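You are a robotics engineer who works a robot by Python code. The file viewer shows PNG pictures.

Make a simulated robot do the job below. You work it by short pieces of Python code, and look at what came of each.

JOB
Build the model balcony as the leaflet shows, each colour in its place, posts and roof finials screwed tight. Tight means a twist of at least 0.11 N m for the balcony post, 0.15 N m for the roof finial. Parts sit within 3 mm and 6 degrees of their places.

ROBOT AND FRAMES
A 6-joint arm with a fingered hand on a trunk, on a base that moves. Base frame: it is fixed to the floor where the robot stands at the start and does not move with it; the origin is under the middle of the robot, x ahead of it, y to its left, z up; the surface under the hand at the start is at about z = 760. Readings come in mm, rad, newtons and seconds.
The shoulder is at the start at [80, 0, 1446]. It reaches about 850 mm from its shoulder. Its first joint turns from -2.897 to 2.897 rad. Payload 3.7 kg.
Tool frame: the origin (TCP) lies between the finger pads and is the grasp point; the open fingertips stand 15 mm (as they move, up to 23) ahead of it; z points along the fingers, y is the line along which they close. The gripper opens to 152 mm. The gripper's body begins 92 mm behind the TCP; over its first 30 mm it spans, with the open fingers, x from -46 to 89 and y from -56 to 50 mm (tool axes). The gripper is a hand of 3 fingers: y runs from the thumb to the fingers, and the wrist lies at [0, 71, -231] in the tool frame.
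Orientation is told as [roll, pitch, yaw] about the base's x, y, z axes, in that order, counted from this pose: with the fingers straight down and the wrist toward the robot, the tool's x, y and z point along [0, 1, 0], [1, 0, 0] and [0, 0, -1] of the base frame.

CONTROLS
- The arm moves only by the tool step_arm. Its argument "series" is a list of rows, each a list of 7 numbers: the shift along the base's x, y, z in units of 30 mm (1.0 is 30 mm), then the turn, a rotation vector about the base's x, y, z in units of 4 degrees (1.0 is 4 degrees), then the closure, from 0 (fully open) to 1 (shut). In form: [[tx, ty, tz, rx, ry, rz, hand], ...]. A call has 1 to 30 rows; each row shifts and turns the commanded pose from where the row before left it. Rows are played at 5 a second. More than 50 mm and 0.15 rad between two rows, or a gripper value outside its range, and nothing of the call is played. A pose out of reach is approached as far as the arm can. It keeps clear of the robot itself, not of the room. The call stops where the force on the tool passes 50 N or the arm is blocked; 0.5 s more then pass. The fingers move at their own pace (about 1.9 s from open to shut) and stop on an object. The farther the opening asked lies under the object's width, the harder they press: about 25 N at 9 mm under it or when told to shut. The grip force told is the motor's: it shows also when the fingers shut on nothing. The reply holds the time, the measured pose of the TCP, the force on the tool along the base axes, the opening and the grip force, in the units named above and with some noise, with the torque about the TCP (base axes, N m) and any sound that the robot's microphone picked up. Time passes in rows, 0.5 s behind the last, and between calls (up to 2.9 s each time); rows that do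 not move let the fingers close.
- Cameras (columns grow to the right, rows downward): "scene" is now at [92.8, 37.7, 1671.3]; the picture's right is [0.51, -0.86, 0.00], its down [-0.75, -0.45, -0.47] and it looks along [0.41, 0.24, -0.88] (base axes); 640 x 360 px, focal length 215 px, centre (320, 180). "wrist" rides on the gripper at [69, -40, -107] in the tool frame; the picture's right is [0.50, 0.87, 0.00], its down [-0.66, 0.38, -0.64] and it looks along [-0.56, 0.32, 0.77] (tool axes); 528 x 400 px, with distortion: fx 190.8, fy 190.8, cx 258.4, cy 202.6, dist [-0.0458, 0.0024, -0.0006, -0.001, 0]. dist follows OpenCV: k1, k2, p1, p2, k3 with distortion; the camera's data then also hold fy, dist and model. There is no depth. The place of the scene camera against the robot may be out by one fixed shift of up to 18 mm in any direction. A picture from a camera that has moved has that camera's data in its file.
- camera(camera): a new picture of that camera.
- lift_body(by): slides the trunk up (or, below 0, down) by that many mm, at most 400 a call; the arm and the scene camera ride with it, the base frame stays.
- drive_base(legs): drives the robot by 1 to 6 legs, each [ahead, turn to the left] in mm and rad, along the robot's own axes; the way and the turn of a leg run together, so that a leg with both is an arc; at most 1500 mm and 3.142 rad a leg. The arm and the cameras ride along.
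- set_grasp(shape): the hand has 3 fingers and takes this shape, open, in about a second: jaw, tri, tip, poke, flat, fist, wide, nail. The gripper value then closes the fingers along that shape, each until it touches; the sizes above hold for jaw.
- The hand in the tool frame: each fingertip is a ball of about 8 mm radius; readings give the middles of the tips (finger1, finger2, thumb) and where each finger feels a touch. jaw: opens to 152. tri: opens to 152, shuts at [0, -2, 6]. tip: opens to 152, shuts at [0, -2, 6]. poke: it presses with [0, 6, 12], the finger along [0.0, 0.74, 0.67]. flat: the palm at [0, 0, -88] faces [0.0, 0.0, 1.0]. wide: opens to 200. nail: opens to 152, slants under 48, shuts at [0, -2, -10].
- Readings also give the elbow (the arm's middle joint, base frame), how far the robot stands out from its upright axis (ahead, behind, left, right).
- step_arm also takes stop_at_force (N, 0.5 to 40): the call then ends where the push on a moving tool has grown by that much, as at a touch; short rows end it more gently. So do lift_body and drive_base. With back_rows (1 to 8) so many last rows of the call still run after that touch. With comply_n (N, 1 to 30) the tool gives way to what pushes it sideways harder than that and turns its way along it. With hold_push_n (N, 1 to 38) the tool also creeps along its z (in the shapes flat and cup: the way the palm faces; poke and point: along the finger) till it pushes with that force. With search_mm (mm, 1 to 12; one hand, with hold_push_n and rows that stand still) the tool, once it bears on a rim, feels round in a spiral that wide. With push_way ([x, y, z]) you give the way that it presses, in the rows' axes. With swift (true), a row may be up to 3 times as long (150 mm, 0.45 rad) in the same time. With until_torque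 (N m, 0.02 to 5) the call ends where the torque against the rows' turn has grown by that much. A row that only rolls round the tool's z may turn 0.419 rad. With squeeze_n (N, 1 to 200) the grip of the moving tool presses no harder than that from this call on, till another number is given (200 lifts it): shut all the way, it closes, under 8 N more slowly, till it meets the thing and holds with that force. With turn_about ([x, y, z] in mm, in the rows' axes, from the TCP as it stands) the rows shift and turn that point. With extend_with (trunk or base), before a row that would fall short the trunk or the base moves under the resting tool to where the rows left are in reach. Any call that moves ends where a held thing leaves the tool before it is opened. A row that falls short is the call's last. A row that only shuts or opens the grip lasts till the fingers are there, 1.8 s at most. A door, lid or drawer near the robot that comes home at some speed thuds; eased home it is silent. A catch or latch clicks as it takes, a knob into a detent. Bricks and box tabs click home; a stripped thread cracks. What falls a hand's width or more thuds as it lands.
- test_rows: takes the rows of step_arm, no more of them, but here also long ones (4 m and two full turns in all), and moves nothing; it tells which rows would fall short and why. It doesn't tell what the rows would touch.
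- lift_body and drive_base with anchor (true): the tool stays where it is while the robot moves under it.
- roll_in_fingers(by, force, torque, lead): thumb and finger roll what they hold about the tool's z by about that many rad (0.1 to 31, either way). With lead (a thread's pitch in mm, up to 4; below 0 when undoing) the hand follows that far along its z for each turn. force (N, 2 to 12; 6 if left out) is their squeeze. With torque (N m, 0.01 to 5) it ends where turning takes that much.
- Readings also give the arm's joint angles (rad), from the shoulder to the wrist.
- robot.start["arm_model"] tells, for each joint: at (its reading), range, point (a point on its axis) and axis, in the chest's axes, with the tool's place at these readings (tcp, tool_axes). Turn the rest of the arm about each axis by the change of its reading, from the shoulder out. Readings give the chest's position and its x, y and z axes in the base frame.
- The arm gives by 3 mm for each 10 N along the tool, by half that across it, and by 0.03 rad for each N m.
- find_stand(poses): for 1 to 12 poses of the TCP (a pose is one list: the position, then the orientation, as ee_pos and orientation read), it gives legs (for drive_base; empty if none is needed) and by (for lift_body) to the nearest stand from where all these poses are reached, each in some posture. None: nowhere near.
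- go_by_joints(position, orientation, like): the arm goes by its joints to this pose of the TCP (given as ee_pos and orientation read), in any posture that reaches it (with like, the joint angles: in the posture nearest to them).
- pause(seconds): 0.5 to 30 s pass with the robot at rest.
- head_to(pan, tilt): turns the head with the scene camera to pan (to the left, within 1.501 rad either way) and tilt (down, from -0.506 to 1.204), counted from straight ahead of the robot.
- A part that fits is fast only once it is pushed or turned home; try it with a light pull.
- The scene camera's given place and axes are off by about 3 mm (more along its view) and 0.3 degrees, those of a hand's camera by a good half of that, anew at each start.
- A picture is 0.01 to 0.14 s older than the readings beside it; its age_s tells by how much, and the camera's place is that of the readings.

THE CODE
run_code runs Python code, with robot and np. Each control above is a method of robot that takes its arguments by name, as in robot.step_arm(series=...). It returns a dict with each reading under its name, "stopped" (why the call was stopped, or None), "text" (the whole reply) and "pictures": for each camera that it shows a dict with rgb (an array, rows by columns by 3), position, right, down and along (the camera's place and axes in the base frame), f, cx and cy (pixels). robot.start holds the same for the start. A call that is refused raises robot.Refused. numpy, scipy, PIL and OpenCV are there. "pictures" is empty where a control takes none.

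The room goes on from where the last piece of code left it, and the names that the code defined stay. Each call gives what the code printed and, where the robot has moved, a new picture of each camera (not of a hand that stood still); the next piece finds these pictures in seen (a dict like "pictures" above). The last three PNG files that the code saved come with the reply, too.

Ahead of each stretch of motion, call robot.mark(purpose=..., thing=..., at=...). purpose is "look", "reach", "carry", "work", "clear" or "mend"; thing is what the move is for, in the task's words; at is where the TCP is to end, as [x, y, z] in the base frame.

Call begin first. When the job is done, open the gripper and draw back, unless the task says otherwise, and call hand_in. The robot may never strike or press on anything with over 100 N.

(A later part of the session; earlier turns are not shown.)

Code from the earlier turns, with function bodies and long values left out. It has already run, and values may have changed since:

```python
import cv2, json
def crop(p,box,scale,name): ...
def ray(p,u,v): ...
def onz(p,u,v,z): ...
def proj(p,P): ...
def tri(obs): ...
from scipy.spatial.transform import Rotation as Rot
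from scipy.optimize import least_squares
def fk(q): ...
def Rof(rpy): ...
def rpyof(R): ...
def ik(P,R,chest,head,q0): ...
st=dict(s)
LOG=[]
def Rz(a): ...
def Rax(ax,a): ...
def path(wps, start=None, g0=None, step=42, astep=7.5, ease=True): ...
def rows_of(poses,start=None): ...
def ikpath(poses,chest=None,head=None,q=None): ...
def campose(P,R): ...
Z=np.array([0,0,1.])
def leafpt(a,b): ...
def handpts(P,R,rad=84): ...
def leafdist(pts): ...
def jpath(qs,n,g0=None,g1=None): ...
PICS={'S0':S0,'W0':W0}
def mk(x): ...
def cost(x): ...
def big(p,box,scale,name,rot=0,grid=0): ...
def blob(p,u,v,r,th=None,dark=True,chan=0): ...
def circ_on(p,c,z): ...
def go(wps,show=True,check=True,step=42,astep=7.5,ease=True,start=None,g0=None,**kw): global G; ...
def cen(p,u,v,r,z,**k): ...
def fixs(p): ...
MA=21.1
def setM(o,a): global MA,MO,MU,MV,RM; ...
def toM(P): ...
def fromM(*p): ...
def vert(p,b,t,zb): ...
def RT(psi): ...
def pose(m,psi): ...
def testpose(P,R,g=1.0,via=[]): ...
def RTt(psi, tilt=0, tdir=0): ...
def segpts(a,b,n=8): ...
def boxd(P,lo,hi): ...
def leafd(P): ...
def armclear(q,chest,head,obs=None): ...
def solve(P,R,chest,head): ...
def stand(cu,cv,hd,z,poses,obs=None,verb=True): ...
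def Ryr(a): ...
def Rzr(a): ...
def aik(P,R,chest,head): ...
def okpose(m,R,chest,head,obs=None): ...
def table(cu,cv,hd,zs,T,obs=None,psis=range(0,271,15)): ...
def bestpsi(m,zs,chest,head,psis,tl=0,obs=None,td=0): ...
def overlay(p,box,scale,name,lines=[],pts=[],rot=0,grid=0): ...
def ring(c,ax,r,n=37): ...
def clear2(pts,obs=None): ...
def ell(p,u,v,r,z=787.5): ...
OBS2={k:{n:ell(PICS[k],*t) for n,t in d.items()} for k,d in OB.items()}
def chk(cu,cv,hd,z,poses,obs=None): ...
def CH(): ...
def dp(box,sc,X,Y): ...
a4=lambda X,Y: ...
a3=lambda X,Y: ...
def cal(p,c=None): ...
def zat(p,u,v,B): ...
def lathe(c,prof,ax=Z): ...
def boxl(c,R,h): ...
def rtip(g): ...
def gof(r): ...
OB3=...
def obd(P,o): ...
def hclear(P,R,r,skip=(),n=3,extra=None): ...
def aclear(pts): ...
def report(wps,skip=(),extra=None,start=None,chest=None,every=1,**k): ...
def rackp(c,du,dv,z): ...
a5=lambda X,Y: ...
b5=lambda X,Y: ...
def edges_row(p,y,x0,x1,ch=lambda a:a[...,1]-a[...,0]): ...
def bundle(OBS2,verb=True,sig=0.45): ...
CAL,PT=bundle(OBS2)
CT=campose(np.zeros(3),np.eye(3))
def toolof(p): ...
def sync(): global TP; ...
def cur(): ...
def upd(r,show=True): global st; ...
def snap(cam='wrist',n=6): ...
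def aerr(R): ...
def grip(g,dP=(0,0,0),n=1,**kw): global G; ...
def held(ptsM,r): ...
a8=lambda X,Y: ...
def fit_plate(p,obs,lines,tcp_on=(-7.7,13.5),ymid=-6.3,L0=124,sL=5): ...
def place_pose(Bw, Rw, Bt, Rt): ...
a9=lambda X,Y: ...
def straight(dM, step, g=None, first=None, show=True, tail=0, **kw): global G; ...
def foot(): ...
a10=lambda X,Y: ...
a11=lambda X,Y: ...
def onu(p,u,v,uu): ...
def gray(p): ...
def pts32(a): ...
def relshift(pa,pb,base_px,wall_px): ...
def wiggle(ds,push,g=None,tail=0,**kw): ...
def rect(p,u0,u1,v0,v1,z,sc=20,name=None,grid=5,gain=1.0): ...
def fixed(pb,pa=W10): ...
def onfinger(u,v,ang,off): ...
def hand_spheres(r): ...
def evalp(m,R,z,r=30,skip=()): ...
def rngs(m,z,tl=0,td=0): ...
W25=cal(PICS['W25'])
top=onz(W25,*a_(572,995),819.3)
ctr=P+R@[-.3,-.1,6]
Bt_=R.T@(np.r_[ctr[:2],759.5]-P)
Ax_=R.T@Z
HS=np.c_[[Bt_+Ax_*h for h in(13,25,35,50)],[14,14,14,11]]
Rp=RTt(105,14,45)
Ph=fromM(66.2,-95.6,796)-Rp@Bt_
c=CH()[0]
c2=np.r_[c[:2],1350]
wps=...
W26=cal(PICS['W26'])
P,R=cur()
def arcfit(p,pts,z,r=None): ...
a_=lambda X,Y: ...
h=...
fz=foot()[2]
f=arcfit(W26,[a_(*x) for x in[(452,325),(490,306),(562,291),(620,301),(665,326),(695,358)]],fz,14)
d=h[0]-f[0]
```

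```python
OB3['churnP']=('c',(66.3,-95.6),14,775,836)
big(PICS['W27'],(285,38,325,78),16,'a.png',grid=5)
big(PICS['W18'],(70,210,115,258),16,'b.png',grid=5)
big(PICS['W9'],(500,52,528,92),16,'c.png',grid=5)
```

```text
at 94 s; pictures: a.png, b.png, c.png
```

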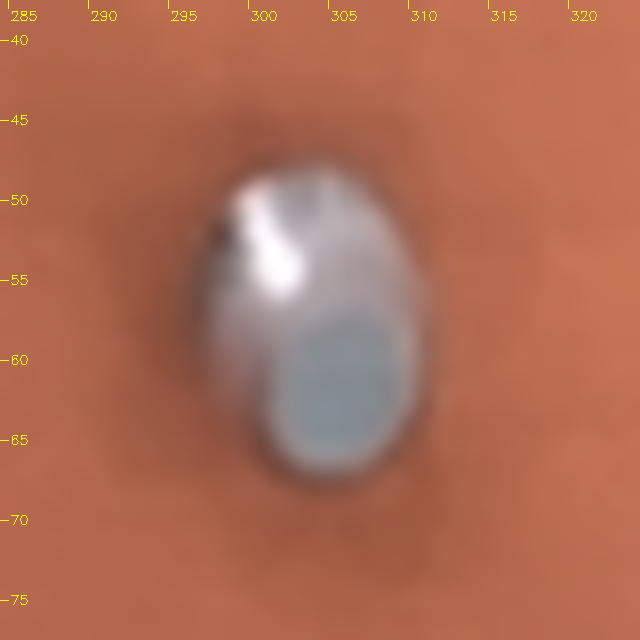

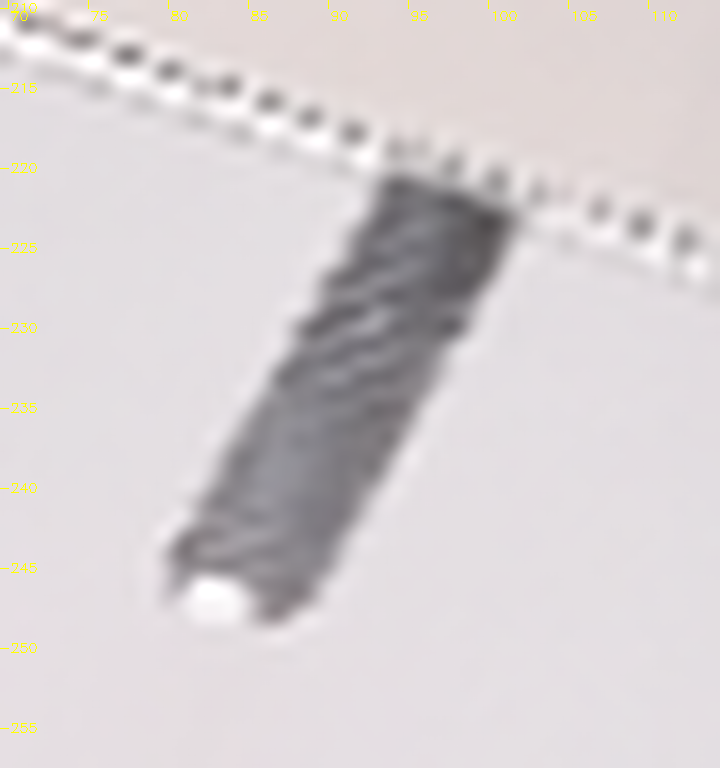

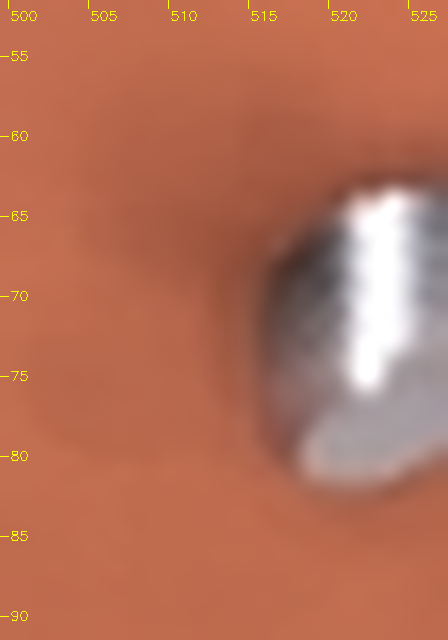

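```python
HOLES={'b%d'%(i+1):(0,89.2-36*i,5) for i in range(6)};HOLES.update(potL=(-53,84.3,11.6),potM=(-53,-.7,11.6),potR=(-53,-85.6,11.6),bigL=(67,94.2,16.5),bigR=(66.3,-95.7,14.5))
def findhole(p,c,r,z=787.5,tol=3.0):
    # rectify round the hole and fit the dark disc
    sc=8;h=r+5;a=rect(p,c[0]-h,c[0]+h,c[1]-h,c[1]+h,z,sc,grid=10**6).astype(float)
    px=proj(p,ring(fromM(c[0],c[1],z),Z,r+2.5))
    if (np.array(p['along'])@(fromM(c[0],c[1],z)-p['position']))<30 or px.min()<1 or px[:,0].max()>526 or px[:,1].max()>398:return None
    g=a[...,0].astype(np.float32);ctr=np.array([h*sc,h*sc],float)
    for it in range(2):
        E=[]
        for t in np.linspace(0,2*np.pi,40,endpoint=False):
            d=np.array([np.cos(t),np.sin(t)]);s_=np.arange((r-2.6)*sc,(r+2.6)*sc,.5);q=(ctr+np.outer(s_,d)).astype(np.float32)
            v=cv2.remap(g,q[None,:,0].copy(),q[None,:,1].copy(),cv2.INTER_LINEAR,borderMode=cv2.BORDER_REPLICATE)[0]
            lo,hi=v[:len(v)//2].min(),v[-8:].mean()
            if hi-lo<25:continue
            k=np.where((v[:-1]<(lo+hi)/2)&(v[1:]>=(lo+hi)/2))[0]
            if len(k):E.append(q[k[-1]]+d*.25)
        if len(E)<30:return None
        E=np.array(E);o=least_squares(lambda x:np.linalg.norm(E-x[:2],axis=1)-x[2],np.r_[ctr,r*sc],loss='soft_l1');ctr=o.x[:2]
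    cc=np.array([c[0]+h-ctr[1]/sc,c[1]+h-ctr[0]/sc])
    if np.std(o.fun)/sc>.3 or abs(o.x[2]/sc-r)>.6 or np.linalg.norm(cc-c[:2])>tol:return None
    return cc,o.x[2]/sc
for k,p in PICS.items():
    if k[0]!='W':continue
    pc=cal(p);d=OBS2.setdefault(k,{});f={}
    for n,hh in HOLES.items():
        if n[:3]=='big' and int(k[1:])>21:continue
        x=findhole(pc,np.array(hh[:2],float),hh[2])
        if x is not None:d[n]=proj(pc,fromM(*x[0],787.5))[0];f[n]=np.round(np.r_[x[0]-hh[:2],x[1]],1).tolist()
    if f:print(k,f)
OBS2={k:d for k,d in OBS2.items() if len(d)>=2}
```

```text
W0 {'b5': [-0.1, 0.4, 4.8], 'b6': [-0.3, 0.7, 4.8], 'potR': [0.0, 0.6, 11.4], 'bigR': [-0.0, 0.3, 14.4]}
W1 {'b3': [-0.3, -0.2, 4.7], 'b4': [-0.5, -0.2, 4.7], 'b5': [-0.7, 0.0, 4.7], 'b6': [-0.8, 0.1, 4.6], 'potR': [-0.4, 0.2, 11.4]}
W3 {'b1': [0.2, -0.9, 4.7], 'b2': [0.0, -0.6, 4.7], 'b3': [-0.1, -0.3, 4.7], 'b4': [-0.3, -0.0, 4.8], 'b5': [-0.5, 0.4, 4.7], 'b6': [-0.5, 0.6, 4.7], 'potL': [0.6, -0.6, 11.4], 'potM': [0.2, 0.1, 11.4], 'bigL': [-0.3, -1.3, 16.5], 'bigR': [-0.5, 0.1, 14.4]}
W8 {'bigL': [0.5, 0.1, 16.4]}
W9 {'bigL': [-0.5, -0.2, 16.3]}
W10 {'bigL': [0.0, -0.0, 16.4]}
W11 {'bigL': [-1.2, -1.8, 16.2]}
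W12 {'bigL': [-0.7, -0.8, 16.3]}
W13 {'b1': [-0.6, -0.9, 4.9], 'bigL': [-1.6, -1.4, 16.3]}
W14 {'bigL': [-2.2, -0.7, 16.3]}
W15 {'b1': [-1.2, 0.7, 4.9], 'bigL': [-2.2, 0.1, 16.3]}
W18 {'b1': [0.4, -0.7, 4.8], 'b2': [0.2, -0.4, 4.8], 'b3': [0.0, -0.0, 4.9], 'bigL': [-0.2, -1.3, 16.4]}
W19 {'b1': [-0.1, -0.4, 4.9], 'b2': [-0.2, -0.3, 4.9], 'b3': [-0.3, -0.2, 4.9], 'bigL': [-0.2, -0.8, 16.5]}
code57:5: RuntimeWarning: overflow encountered in cast
  X=MO+np.stack([UU.ravel(),VV.ravel(),np.full(UU.size,z)],1)@RM.T;px=proj(p,X).astype(np.float32)
W22 {'b1': [1.3, 0.0, 4.8], 'b2': [1.2, 0.5, 4.8], 'b3': [1.1, 0.9, 4.8], 'potL': [1.9, 0.2, 11.4]}
W23 {'b1': [1.0, -0.3, 4.8], 'b2': [0.9, 0.2, 4.8], 'b3': [0.7, 0.7, 4.8], 'potL': [1.6, -0.1, 11.4]}
W26 {'b1': [0.8, -2.6, 4.7], 'b2': [0.5, -2.6, 4.7], 'b4': [0.3, -2.0, 4.8], 'b5': [0.1, -1.6, 4.8], 'b6': [-0.2, -1.1, 4.8], 'potL': [1.3, -2.6, 11.4], 'potM': [0.8, -2.0, 11.4], 'potR': [0.4, -1.1, 11.5]}
W27 {'b5': [-0.5, -2.9, 4.7], 'b6': [-0.6, -1.7, 4.8], 'potR': [1.0, -2.0, 11.2]}
at 94 s; pictures: none, as the robot has not moved
```

```python
OBS2['W27']['stR']=dp((285,38),16,333,388);OBS2['W26']['stR']=np.array([299.6,46.7]);OBS2['W0']['stR']=np.array([289.2,109.7])
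OBS2['W19']['stL']=np.array([519.5,148.3]);OBS2['W18']['stL']=np.array([492.8,127.2]);OBS2['W3']['stL']=np.array([320.7,132.3])
from scipy.sparse import lil_matrix
def bundle2(OBS2):
    names=sorted({n for d in OBS2.values() for n in d if sum(n in e for e in OBS2.values())>1});keys=[k for k in OBS2]
    X0=np.array([tri([(PICS[k],*d[n]) for k,d in OBS2.items() if n in d])[0] if n not in HOLES else fromM(*HOLES[n][:2],787) for n in names])
    FC=np.array([[-26.5,15.3,6.2],[-46,26.56,-30],[-46,26.56,-50]]);FX=np.array([260.6,261.3,261.8]);hi=[i for i,n in enumerate(names) if n in HOLES]
    pre=[(k,[names.index(n) for n in OBS2[k] if n in names],np.array([OBS2[k][n] for n in OBS2[k] if n in names]),np.array([.15 if n in HOLES else .5 for n in OBS2[k] if n in names])[:,None]) for k in keys]
    def f(x):
        c=x[:6];X=x[7+6*len(keys):].reshape(-1,3);r=[c[:3]/1.7,c[3:]/.25,(proj(cal(CT,c),FC)[:,0]-FX)/.3,(X[hi,2]-x[6])/.02]
        for i,(k,ix,uv,sg) in enumerate(pre):
            e=x[7+6*i:13+6*i];r+=[e[:3]/.7,e[3:]/.05];r.append(((proj(cal(cal(PICS[k],c),e),X[ix])-uv)/sg).ravel())
        return np.concatenate(r)
    o=least_squares(f,np.r_[CAL,787,np.zeros(6*len(keys)),X0.ravel()],loss='soft_l1',x_scale='jac')
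    sd=np.sqrt(np.diag(np.linalg.inv(o.jac.T@o.jac)))[:7];E=o.x[7:7+6*len(keys)].reshape(-1,6)
    print('cal',np.round(o.x[:7],2).tolist(),'sd',np.round(sd,2).tolist(),'rms',np.sqrt(np.mean(o.fun**2)),'view sd',E.std(0).round(2).tolist())
    return o.x[:6],o.x[6],dict(zip(names,o.x[7+6*len(keys):].reshape(-1,3)))
CAL2,ZB2,PT=bundle2(OBS2)
for n in list(HOLES)+['stL','stR','p2t','g1t','r1t','r2t','y2t','g2t','s2FR','s2FL','s2BR']:print(n,np.round(toM(PT[n]),2).tolist())
```

```text
cal [-1.88, -2.1, 0.98, -0.13, -0.03, 0.19, 785.53] sd [0.27, 0.84, 0.66, 0.09, 0.09, 0.06, 0.85] rms 0.7833259773923773 view sd [0.55, 0.49, 0.41, 0.01, 0.02, 0.01]
b1 [0.72, 89.44, 785.53]
b2 [0.57, 53.51, 785.53]
b3 [0.45, 17.6, 785.53]
b4 [0.32, -18.44, 785.53]
b5 [0.12, -54.33, 785.53]
b6 [-0.03, -90.21, 785.53]
potL [-52.23, 84.67, 785.53]
potM [-52.59, -0.14, 785.53]
potR [-52.94, -85.06, 785.53]
bigL [67.63, 93.92, 785.53]
bigR [66.81, -95.51, 785.53]
stL [1.13, 134.11, 793.64]
stR [0.06, -134.98, 793.82]
p2t [289.87, 335.7, 933.79]
g1t [113.32, 254.02, 843.47]
r1t [155.09, 257.89, 845.49]
r2t [203.59, 263.36, 845.27]
y2t [245.81, 267.7, 846.49]
g2t [285.02, 271.7, 847.82]
s2FR [196.84, 322.02, 889.91]
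s2FL [196.56, 332.51, 889.27]
s2BR [237.54, 326.1, 889.08]
at 94 s; pictures: none, as the robot has not moved
```

```python
CAL=CAL2;ZB=785.5
setM(fromM(0.36,-0.4,0)[:2],MA-0.24)
HOLES={'b%d'%(i+1):(0,90-36*i,4.8) for i in range(6)};HOLES.update(potL=(-53,85,11.5),potM=(-53,0,11.5),potR=(-53,-85,11.5))
for n in list(HOLES)+['stL','stR','bigL','bigR']:print(n,np.round(toM(PT[n]),1).tolist(),end=' ')
W16,W17,W4c=[cal(PICS[k]) for k in('W16','W17','W4')]
t1,e_=tri([(W16,*dp((150,0),3.5,604,738)),(W17,*dp((150,0),3.5,528,1012)),(W4c,*a4(1220,528))]);print('\npost1 tip',toM(t1),e_)
t2,e_=tri([(W16,*dp((150,0),3.5,618,632)),(W17,*dp((150,0),3.5,548,884)),(W4c,*a4(1227,490))]);print('post1 shoulder',toM(t2),e_)
t3,e_=tri([(W16,*dp((150,0),3.5,690,85)),(W17,*dp((150,0),3.5,664,158)),(W4c,*a4(1259,215))]);print('post1 collar',toM(t3),e_)
OB3['post1']=('c',tuple(toM(t2)[:2]),6.5,760,935);OB3['base']=('b',(30,0,772),(110,160,13.5),0)
OB3['fin1']=('c',(-62,281),14,758,792);OB3['orange']=('c',(-84,222),14,758,808)
pm=toM(t2);Rk=RT(178);Pk=fromM(pm[0],pm[1],872)
P,R=cur();g1=gof(25.5);g2=gof(34)
wps=[(P+RM@[-4,-4,42],R,g1),(fromM(20,-70,890),RTt(115,6,45),g1),(fromM(-5,40,895),RT(140),gof(28)),(fromM(-10,170,888),RT(165),g2),(Pk+RM@[-27,-43,3],Rk,g2)]
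report(wps,g0=g1,step=36);report([(Pk,Rk,g2)],start=(wps[-1][0],Rk),g0=g2,step=14)
```

```text
b1 [-0.0, 89.8, 785.5] b2 [-0.0, 53.9, 785.5] b3 [0.0, 18.0, 785.5] b4 [0.0, -18.0, 785.5] b5 [-0.0, -53.9, 785.5] b6 [-0.0, -89.8, 785.5] potL [-52.9, 84.8, 785.5] potM [-53.0, 0.0, 785.5] potR [-52.9, -84.9, 785.5] stL [0.2, 134.5, 793.6] stR [0.3, -134.6, 793.8] bigL [66.9, 94.6, 785.5] bigR [66.8, -94.8, 785.5] 
post1 tip [ 60.1 316.3 934.2] [0.2, 0.1, 0.1]
post1 shoulder [ 60.1 316.2 923.5] [0.7, 0.5, 0.4]
post1 collar [ 59.7 315.  821.2] [0.6, 0.3, 0.4]
[ 63.1 -99.  829.8] lim 0.63 e111 (111, 'wsR') [(-1, 'churnP', 'f1_2'), (13, 'shR', 'f1_1')]
[ 58.1 -98.3 859.3] lim 0.53 e114 (132, 'wsR') [(10, 'churnP', 'f2_2'), (14, 'shR', 'f1_1')]
[ 33.6 -81.6 883.5] lim 0.42 e102 (166, 'wall') [(9, 'shR', 'f1_1'), (33, 'churnP', 'f2_2')]
[ 14.2 -61.9 891.1] lim 0.32 e85 (182, 'wall') [(30, 'shR', 'f1_2'), (47, 'churnP', 'f2_2')]
[  4.6 -34.9 893.2] lim 0.27 e70 (191, 'wall') [(44, 'shR', 'f2_2'), (49, 'shL', 'f1_1')]
[ -0.6  -1.9 894.4] lim 0.23 e58 (197, 'wall') [(37, 'shR', 'f2_1'), (52, 'shL', 'f1_1')]
[ -4.1  32.  895. ] lim 0.22 e52 (194, 'wsL') [(44, 'shL', 'f2_1'), (45, 'shR', 'f2_1')]
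[ -8.8  64.7 894.6] lim 0.21 e47 (197, 'wsL') [(36, 'shL', 'f2_1'), (67, 'wall', 'f2_1')]
[-14.2  99.4 893.1] lim 0.21 e46 (203, 'wsL') [(48, 'shL', 'f2_1'), (57, 'sackP', 'f2_2')]
[-16.4 134.1 890.8] lim 0.23 e52 (209, 'wsL') [(59, 'sackP', 'f2_2'), (68, 'wall', 'f2_1')]
[-11.2 166.6 888.3] lim 0.28 e66 (210, 'wsL') [(60, 'wall', 'f2_1'), (70, 'sackP', 'f2_2')]
[  0.4 197.  885.4] lim 0.36 e87 (198, 'post1') [(53, 'wall', 'f2_1'), (62, 'y1', 'f2_2')]
[ 12.8 227.9 881.6] lim 0.41 e107 (180, 'post1') [(32, 'y1', 'f2_2'), (58, 'post1', 'f1_1')]
[ 26.4 259.2 877.2] lim 0.45 e128 (162, 'post1') [(18, 'y1', 'f2_2'), (37, 'post1', 'body')]
[ 33.1 273.2 875. ] lim 0.47 e137 (154, 'post1') [(19, 'y1', 'f2_2'), (29, 'post1', 'body')]
[ 36.8 279.1 874.6] lim 0.48 e142 (151, 'post1') [(22, 'y1', 'f2_2'), (25, 'post1', 'f2_2')]
[ 43.5 289.9 873.8] lim 0.49 e151 (146, 'post1') [(18, 'post1', 'f2_2'), (30, 'y1', 'f2_2')]
[ 50.3 300.6 873.1] lim 0.50 e160 (142, 'post1') [(14, 'post1', 'f2_2'), (32, 'y1', 'f0_2')]
[ 57.  311.4 872.3] lim 0.51 e169 (138, 'post1') [(17, 'post1', 'f2_2'), (33, 'y1', 'f0_2')]
[ 60.1 316.2 872. ] lim 0.51 e173 (136, 'post1') [(19, 'post1', 'f0_2'), (35, 'y1', 'f0_2')]
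at 94 s; pictures: none, as the robot has not moved
```

```python
Pk=fromM(59.9,315.5,872)
wps=[(P+RM@[-4,-4,42],R,g1),(fromM(14,-72,892),RTt(115,6,45),g1),(fromM(-8,40,895),RT(140),gof(28)),(fromM(-10,170,888),RT(165),g2),(Pk+RM@[-27,-43,3],Rk,g2),(Pk,Rk,g2)]
robot.mark(purpose='clear',thing='milk churn',at=wps[0][0].tolist())
r=grip(g1,n=0)
robot.mark(purpose='reach',thing='balcony post',at=Pk.tolist())
r=go(wps,step=34)
POST=[(0,10),(53.5,10),(53.5,6.3),(156,6.3),(166.5,2.5)]
PICS['W28']=snap();W28=cal(PICS['W28']);print(aerr(Rk))
ax=(t2-t3)/np.linalg.norm(t2-t3)
overlay(W28,(180,60,340,330),4.5,'a.png',lathe(t3-ax*53.5,POST,ax),grid=20)
```

```text
t 95.5 M [ 64.6 -95.7 809.3] F [-0.5  0.4 -0.1] T [-0.01, 0.01, 0.02] w 32.3 gf 0.1 stop: None
    mean force: [0.1, 0.27, 0.23] | fingertips: [[20.2, 12.2, 6.0], [-21.2, 11.9, 6.4], [-0.3, -24.0, 6.4]]
t 99.3 M [ 59.1 315.8 872.5] F [-0.7  0.1 -0.3] T [0.01, -0.03, -0.02] w 52.3 gf 0.1 stop: None
    fingertips: [[29.2, 16.7, 5.6], [-29.3, 17.2, 6.3], [0.2, -34.4, 6.0]]
[-0.35, -0.14, -0.54]
at 99 s; pictures: scene, wrist, a.png
```

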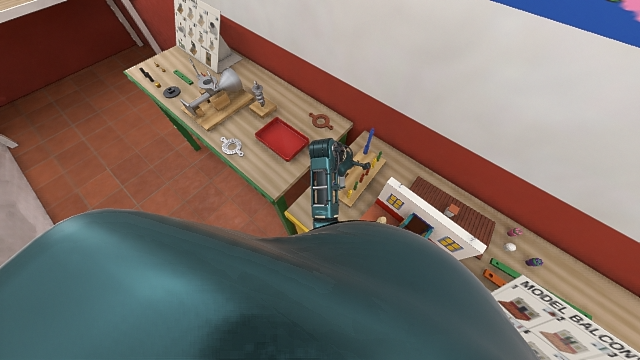

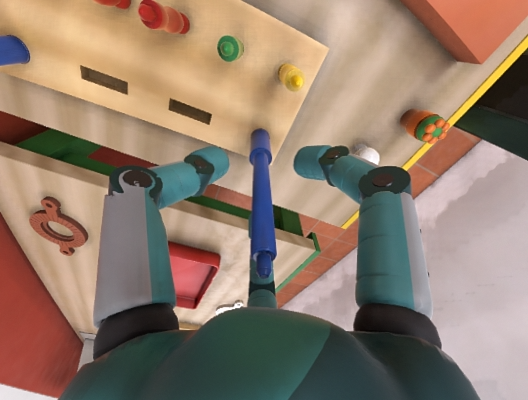

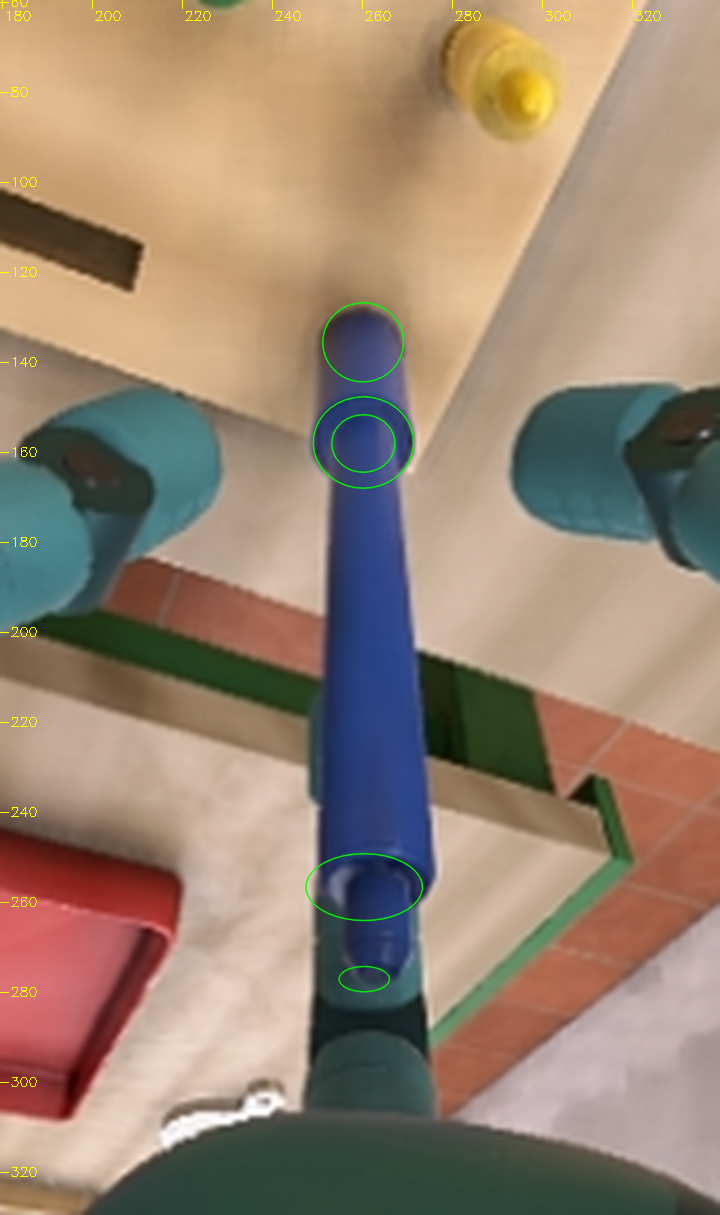

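```python
r=grip(1.0,n=0,squeeze_n=12)
r=grip(1.0,n=0) if r['grasp_force']<6 else r
PICS['W29']=snap();W29=cal(PICS['W29']);P,R=cur()
overlay(W29,(215,110,305,300),7,'a.png',lathe(P+R[:,2]*(P[2]-767.7),POST,-R[:,2]),grid=20)
```

```text
t 101.7 M [ 58.5 315.2 872.6] F [ 0.1  0.8 -0.9] T [-0.01, 0.04, 0.03] w 10.8 gf 12.1 stop: None
    mean force: [-0.04, -0.06, 0.12] | fingertips: [[10.7, 7.6, 5.7], [-7.9, 3.9, 6.0], [-0.5, -12.8, 4.9]] | touch: [[7.3, 2.9, 5.0], [-4.6, 2.5, 5.7], [2.5, -8.6, 4.9]]
at 102 s; pictures: scene, wrist, a.png
```

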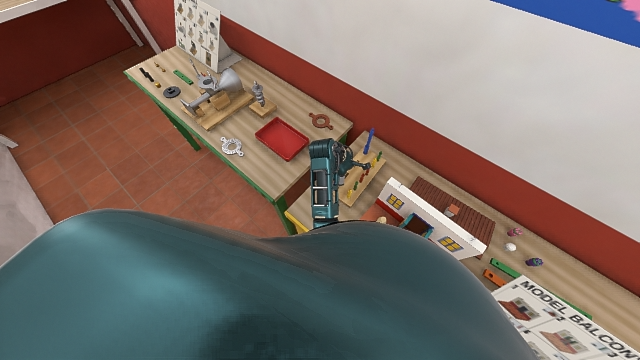

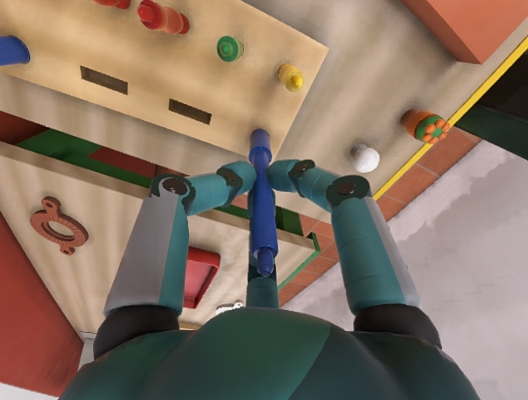

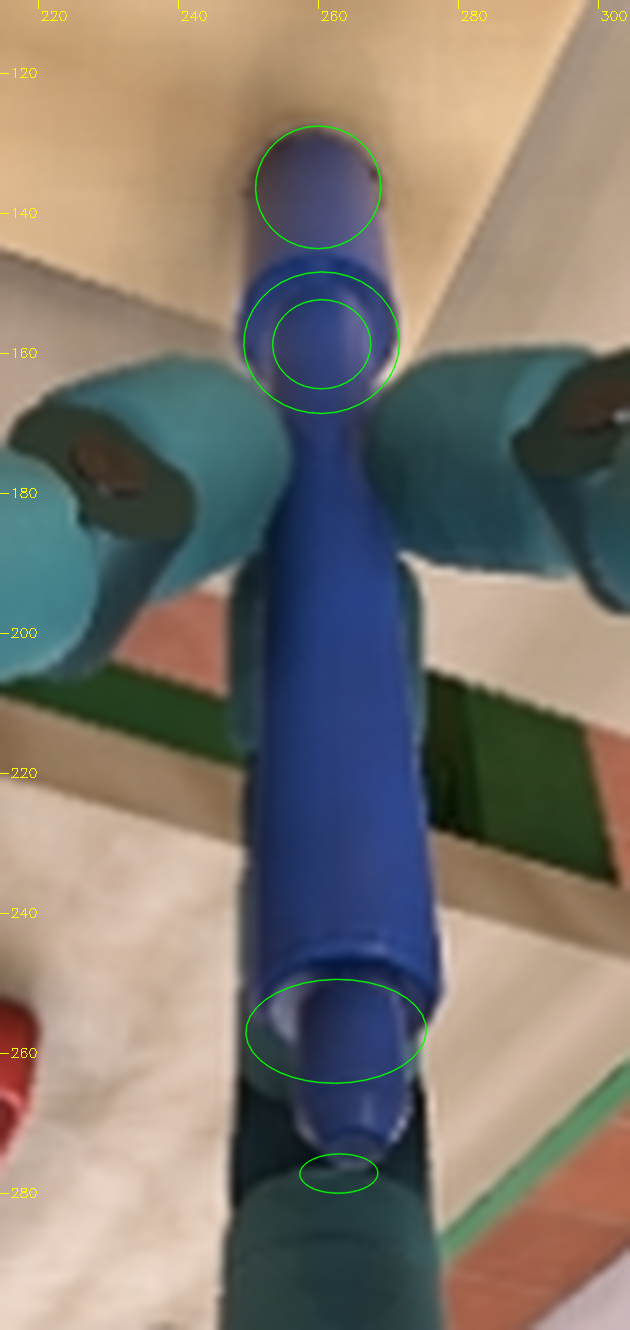

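```python
P,R=cur();HS=np.array([[0,0,h,10 if h>50 else 6.5] for h in np.arange(95,-60,-12.)]);del OB3['post1']
Rp=RT(125);Ph=fromM(4,-126,908)
wps=[(P+[0,0,28],R,1),(fromM(35,285,916),RT(176),1),(fromM(0,170,920),RT(163),1),(fromM(0,20,920),RT(142),1),(fromM(3,-95,915),Rp,1),(Ph,Rp,1)]
report(wps,extra=HS,step=32,every=2,skip=('rack',))
robot.mark(purpose='carry',thing='balcony post',at=fromM(0,-135,897).tolist())
r=go(wps,step=32)
if r:
    print(aerr(Rp));PICS['W30']=snap();W30=cal(PICS['W30']);P,R=cur()
    big(W30,(235,100,295,180),14,'a.png',grid=5);big(W30,(235,225,295,290),14,'b.png',grid=5)
```

```text
[ 58.5 315.2 891.8] lim 0.44 e178 (189, 'orange') [(27, 'table', 'held'), (47, 'y1', 'held')]
[ 32.3 277.7 916.6] lim 0.31 e155 (195, 'orange') [(27, 'y1', 'held'), (52, 'table', 'held')]
[ 13.5 219.8 919.3] lim 0.26 e123 (211, 'table') [(45, 'y1', 'held'), (54, 'table', 'held')]
[ -2.  160.9 920. ] lim 0.22 e90 (220, 'table') [(30, 'base', 'held'), (55, 'table', 'held')]
[ -5.  100.7 920. ] lim 0.15 e69 (213, 'wsL') [(30, 'base', 'held'), (46, 'sackP', 'held')]
[ -0.7  38.9 920. ] lim 0.15 e67 (210, 'wsL') [(30, 'base', 'held'), (55, 'shL', 'f2_2')]
[  0.8 -22.1 919.3] lim 0.18 e76 (213, 'wall') [(29, 'base', 'held'), (54, 'table', 'held')]
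[  2.6 -82.9 916. ] lim 0.26 e94 (204, 'wall') [(25, 'base', 'held'), (41, 'churnP', 'held')]
[   4. -126.  908.] lim 0.22 e104 (189, 'wsR') [(18, 'base', 'held'), (43, 'table', 'held')]
t 105.6 M [   5.9 -125.8  909. ] F [ 0.6 -0.2 -0.1] T [0.02, -0.01, -0.02] w 11.1 gf 11.9 stop: None
    fingertips: [[10.6, 6.5, 4.7], [-7.9, 3.9, 6.0], [-0.5, -12.8, 4.9]] | touch: [[7.0, 3.3, 4.7], [-3.2, 1.8, 5.9], [1.9, -8.5, 5.0]]
[0.03, 0.03, 0.47]
at 106 s; pictures: scene, wrist, a.png, b.png
```

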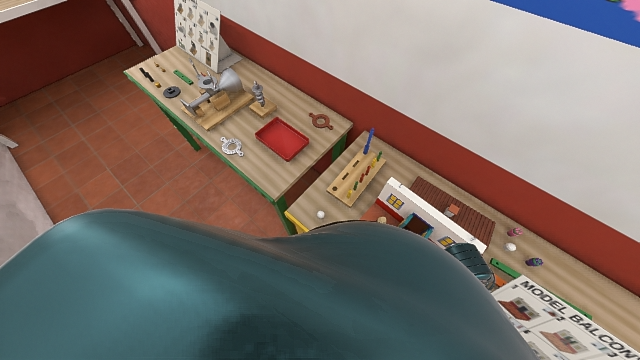

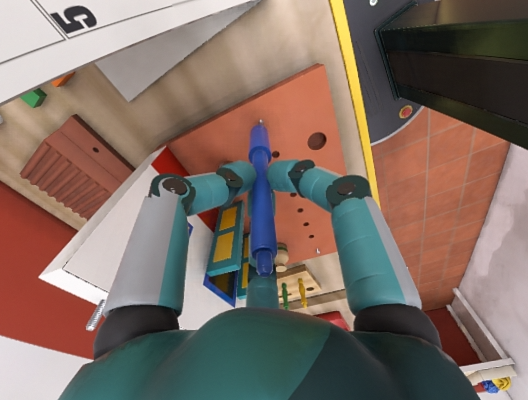

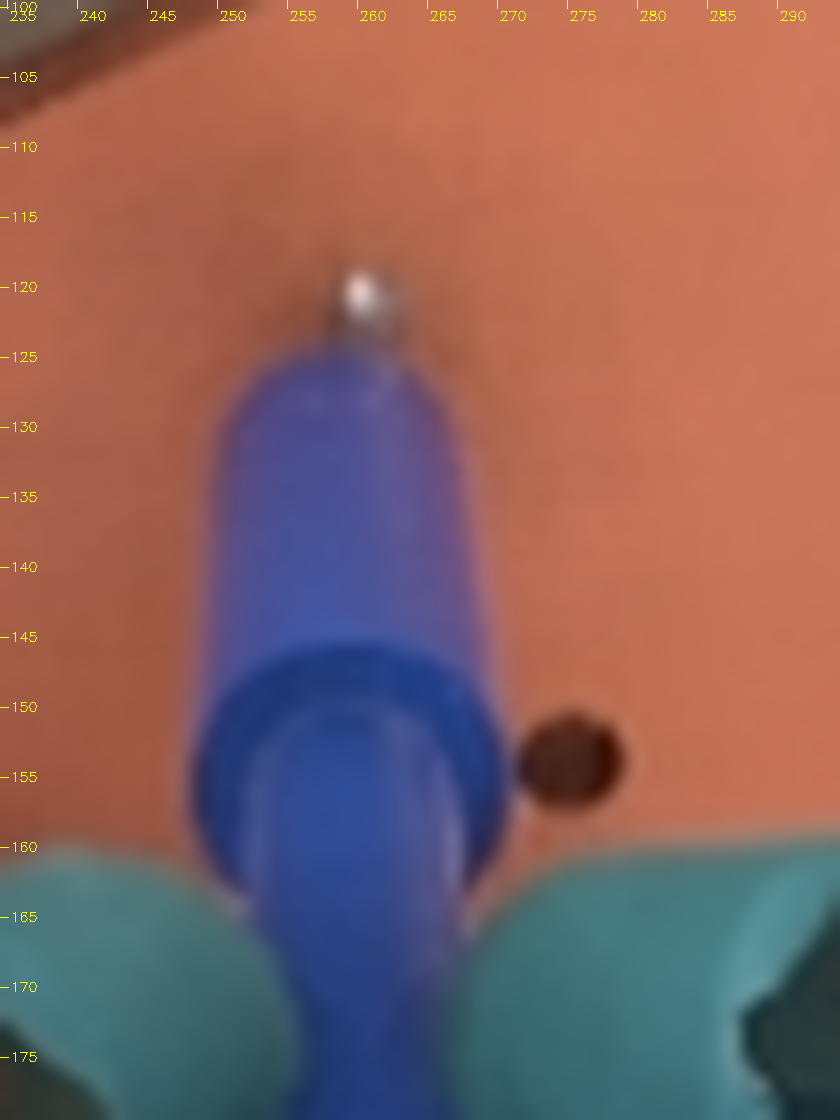

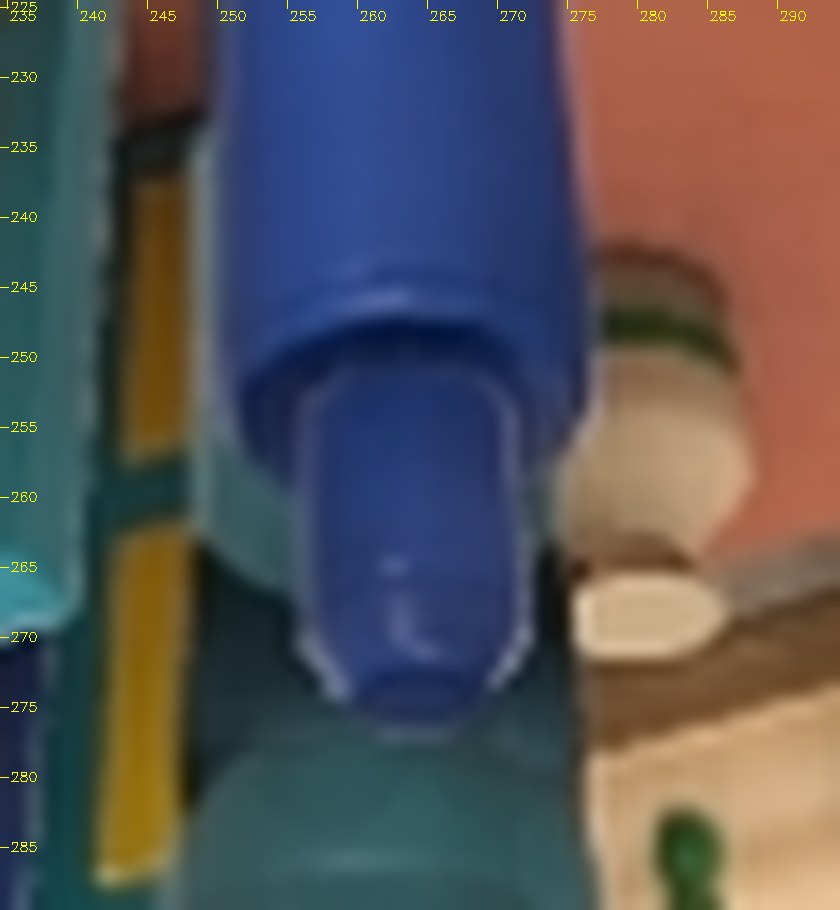

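```python
def locate(p,names=None,verb=True):
    # shift of this picture's frame against the map, from the holes it shows
    D={}
    for n,hh in HOLES.items():
        if names and n not in names:continue
        x=findhole(p,np.array(hh[:2],float),hh[2],z=ZB,tol=4)
        if x is not None:D[n]=x[0]-hh[:2]
    if verb:print({n:np.round(d,1).tolist() for n,d in D.items()})
    return D
def fit_lathe(p,obs,h0,free=None,fing=True,sz=.6):
    # obs: list of (h, r, pixel); h = height over the tool's TCP as gripped; free: dict h -> sd for heights not well known
    P,R=toolof(p);free=free or {};fh=list(free)
    def geo(x):
        a=np.array([x[2],x[3],-1.]);a/=np.linalg.norm(a);return P+R@[x[0],x[1],-x[4]],R@a
    def f(x):
        O,A=geo(x);r=[]
        for h,rad,uv in obs:
            hh=h+(x[5+fh.index(h)] if h in free else 0);C=O+A*hh
            if rad==0:r+=list((proj(p,C)[0]-uv)/.35)
            else:
                o,d=ray(p,*uv);X=o+d*((C-o)@A)/(d@A);r.append((np.linalg.norm(X-C)-rad)/(.3*np.linalg.norm(X-o)/191))
        r+=[x[4]/sz]+[x[5+i]/free[h] for i,h in enumerate(fh)]
        if fing:
            c=np.mean(st['fingertips'],0);Q=R.T@(O+A*-6-P);r+=list((Q[:2]-2*c[:2])/1.5)
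        return np.array(r)
    o=least_squares(f,np.zeros(5+len(fh)));x=o.x;O,A=geo(x);sd=np.sqrt(np.diag(np.linalg.inv(o.jac.T@o.jac)))
    hb=h0+(x[5+fh.index(h0)] if h0 in free else 0);B=O+A*hb
    print('in tool',x[:2],'tilt deg',np.degrees(x[2:4]),'dz',x[4:],'sd',sd[[0,1]],np.degrees(sd[2:4]),sd[4:],'res',np.round(o.fun,1));print('foot',toM(B),'axis',np.degrees((A@RM)[:2]))
    return B,A
a_=lambda X,Y:dp((235,100),14,X,Y);b_=lambda X,Y:dp((235,225),14,X,Y)
obs=[(61.7,0,b_(410,700)),(51,6.3,b_(214,380)),(51,6.3,b_(597,380)),(-51.3,10,a_(188,785)),(-51.3,10,a_(512,785)),(-51.3,10,a_(350,641)),(-105,10,a_(335,347)),(-105,10,a_(240,392)),(-105,10,a_(435,392))]
B,A=fit_lathe(W30,obs,-105,{-105:4})
D=locate(W30);print('stud base',toM(onz(W30,*a_(367,305),ZB)))
overlay(W30,(235,100,295,290),6,'a.png',lathe(B,[(0,10)],A)+[ring(fromM(0,-134.7,z),Z,3) for z in(785.5,793.7)])
print('column',[ (Rzr(CH()[1]).T@(onz(W30,u,v,260)-CH()[0]))[:2].round().tolist() for u,v in[(377,30),(395,100),(420,107)]])
```

```text
in tool [2.8 0.3] tilt deg [0.3 0.7] dz [ 1.9 -1.7] sd [0.4 0.2] [0.3 0.2] [0.4 1.6] res [ 0.7 -1.6  1.9  2.7  1.   1.1 -0.4 -0.   0.2  0.1  3.2 -0.4  0.8  1.2]
foot [   6.  -128.9  802.3] axis [-0.6  0.2]
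{'b1': [-0.2, 0.2], 'b2': [-0.1, -0.2], 'b3': [-0.3, -0.0], 'b4': [0.3, 0.4], 'b6': [0.1, 0.1], 'potR': [0.1, -0.1]}
stud base [   0.4 -135.2  785.5]
column [[-61.0, -123.0], [-52.0, 116.0], [-126.0, 199.0]]
at 106 s; pictures: a.png
```

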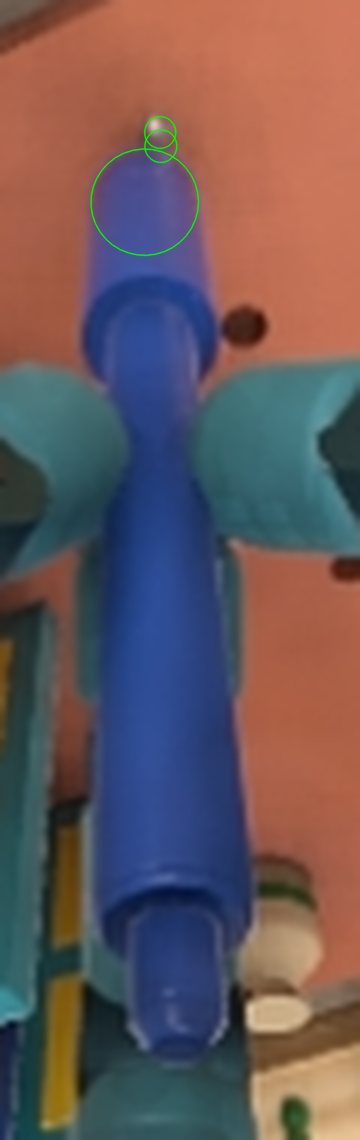

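```python
obs=[(h,6.5 if r_==6.3 else r_,uv) for h,r_,uv in obs]
B,A=fit_lathe(W30,obs,-105,{-105:3},sz=.4)
def upright(B,A,Bt):
    P,R=cur();ax=np.cross(A,Z);D=Rot.from_rotvec(ax).as_matrix();return np.array(Bt)+D@(P-B),D@R
P,R=cur();Bt_=R.T@(B-P)
Pn,Rn=upright(B,A,fromM(0.2,-134.9,797.5))
rows=rows_of(path([(Pn,Rn,1)],step=4,astep=1.5))+[[0,0,-1.5/30,0,0,0,1]]*8
r=upd(robot.step_arm(series=rows,stop_at_force=2.5));print(foot())
PICS['W31']=snap();W31=cal(PICS['W31']);D=locate(W31)
big(W31,(235,100,295,180),14,'a.png',grid=5)
```

```text
in tool [1.9 0.9] tilt deg [-0.3  1. ] dz [ 0.9 -0.1] sd [0.3 0.2] [0.2 0.2] [0.3 1.4] res [ 0.6 -1.8  1.7  2.4  1.2  1.3 -0.3 -0.   0.1 -0.   2.2 -0.   0.3  1.6]
foot [   5.9 -129.2  802.9] axis [-0.3  0.8]
t 108.1 M [   1.2 -132.1  895.1] F [1.4 2.3 1.1] T [-0.03, -0.02, 0.0] w 11.3 gf 12.2 stop: stopped in row 10: the force on the tool changed by as much as was asked; the commanded pose now lies on the row's line, as far along as the tool got
    fingertips: [[10.6, 6.5, 4.7], [-8.5, 4.5, 6.2], [-0.5, -12.8, 4.9]] | touch: [[6.9, 2.6, 5.1], [-3.3, 2.4, 5.3], [1.6, -7.7, 5.5]] | stopped in row 10: the force on the tool changed by as much as was asked; the commanded pose now lies on the row's line, as far along as the tool got
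[   1.  -133.9  789. ]
{'b1': [0.1, -2.4], 'b2': [-0.2, -2.8], 'b3': [-0.3, -2.4], 'b4': [-0.2, -2.2], 'potR': [0.1, -2.0]}
at 108 s; pictures: scene, wrist, a.png
```

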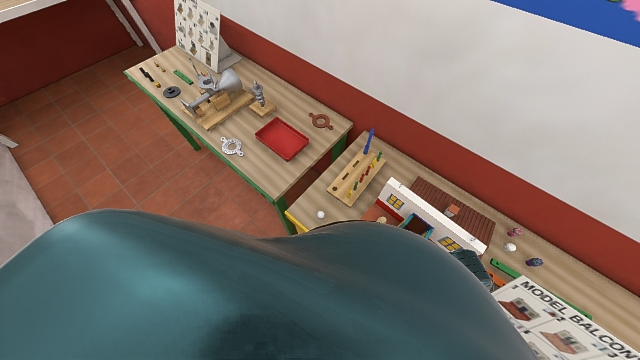

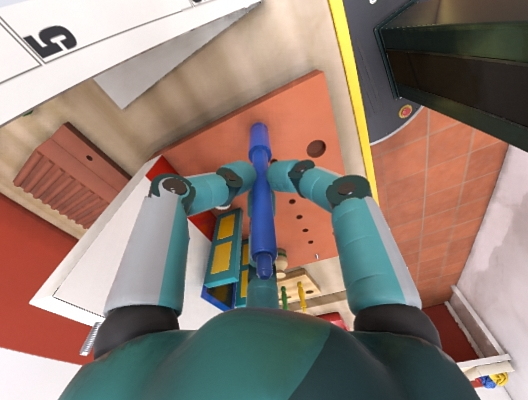

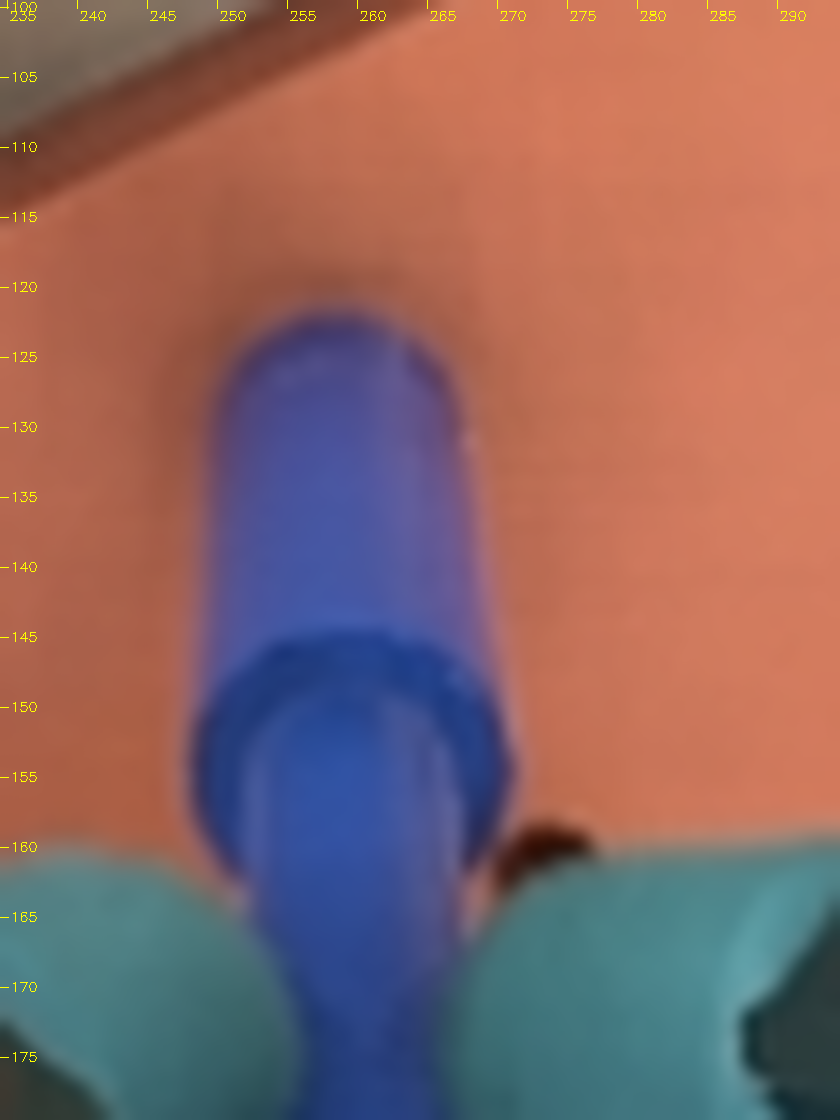

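```python
big(W31,(235,225,295,290),14,'b.png',grid=5)
def shifted(p,D):
    q=dict(p);q['position']=p['position']-RM@np.r_[np.median(list(D.values()),0),0];return q
W31f=shifted(W31,D)
overlay(W31f,(235,100,295,290),7,'a.png',lathe(fromM(0.2,-134.8,789),[(0,10),(53.7,10),(156,6.5),(166.7,2.5)]))
r=upd(robot.pause(seconds=0.5))
```

```text
t 108.6 M [   1.1 -132.1  895.3] F [ 3.7  2.8 -0.4] T [-0.0, -0.04, -0.01] w 11.4 gf 12.2 stop: None
    mean force: [1.68, 3.05, -0.44] | fingertips: [[10.6, 6.5, 4.7], [-8.5, 4.5, 6.2], [-0.2, -14.5, 4.6]] | touch: [[7.1, 2.9, 5.1], [-2.9, 2.0, 6.0], [1.3, -8.4, 4.8]]
at 109 s; pictures: scene, wrist, b.png, a.png
```

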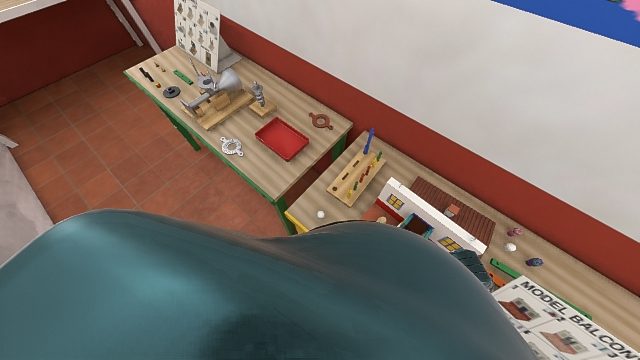

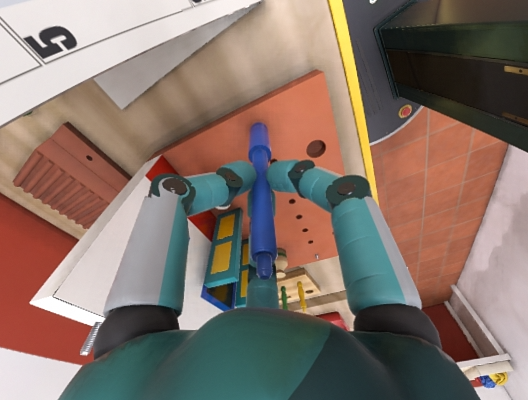

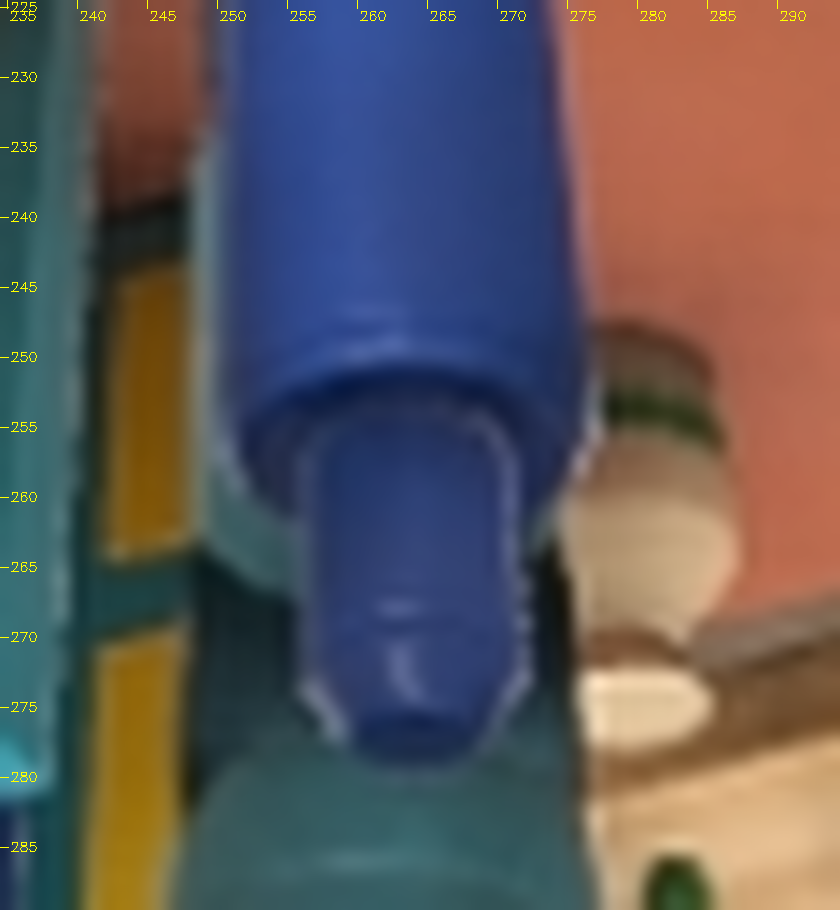

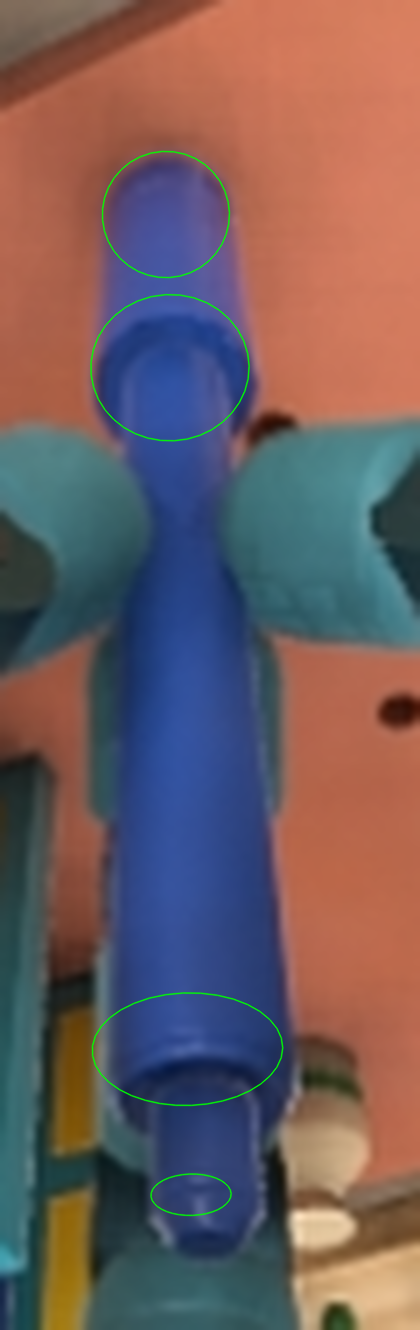

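```python
PICS['W32']=snap();W32=cal(PICS['W32'])
def track(pa,pb,pts,win=21):
    X=np.array([onz(pa,u,v,z) for u,v,z in pts])
    B,ok,_=cv2.calcOpticalFlowPyrLK(gray(pa),gray(pb),pts32([p[:2] for p in pts]),pts32(proj(pb,X)),winSize=(win,win),maxLevel=1,flags=cv2.OPTFLOW_USE_INITIAL_FLOW)
    for x,b,p in zip(X,B[:,0],pts):print(p,toM(x),'->',toM(onz(pb,*b,p[2]))-toM(x))
pts=[(130,100,762),(93,149,765),(77,115,765),(322,65,785.5),(317,141,785.5),(302,210,785.5),(34,105,775),(300,268,776)]
track(W30,W32,pts);print(locate(W32,verb=False))
print([np.round(toM(r['ee_pos']),1).tolist() for r in LOG[-3:]],toM(Pn))
for r in LOG[-3:]:
    c=np.array(r['chest position']);ax=np.array(r['chest axes']);p,_,_=fk(r['joint angles']);print(toM(c+ax.T@p)-toM(c),r['joint angles'])
```

```text
(130, 100, 762) [ 135.9 -219.7  762. ] -> [-0.7 -1.2  0. ]
(93, 149, 765) [ 232.9 -197.4  765. ] -> [-2.1 -1.6  0. ]
(77, 115, 765) [ 210.2 -238.   765. ] -> [-2.5 -1.5  0. ]
(322, 65, 785.5) [ -77.7 -160.2  785.5] -> [ 0.5 -1.8  0. ]
(317, 141, 785.5) [-53.5 -84.7 785.5] -> [-0.1 -1.8  0. ]
(302, 210, 785.5) [ -3.4  19.6 785.5] -> [ -7.6 -13.5   0. ]
(34, 105, 775) [ 239.1 -269.3  775. ] -> [-180.4    9.     0. ]
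(300, 268, 776) [ 53.  204.2 776. ] -> [-0.8 -5.6  0. ]
{'b1': array([-0. , -2.1]), 'b2': array([-0. , -2.7]), 'b3': array([-0.1, -2.3]), 'b4': array([-0.3, -2.2]), 'potR': array([ 0.1, -1.9])}
[[4.5, -125.5, 909.8], [1.2, -131.8, 897.4], [1.0, -131.9, 897.5]] [   0.8 -133.1  903.7]
[ 349.7 -168.6 -439.9] [0.735, 0.003, 0.0, 2.224, -0.283, -1.58, -2.793]
[ 345.4 -174.5 -452.2] [0.773, -0.01, 0.0, 2.19, -0.251, -1.538, -2.803]
[ 344.8 -175.1 -451.9] [0.775, -0.01, 0.0, 2.192, -0.25, -1.539, -2.805]
at 109 s; pictures: none, as the robot has not moved
```

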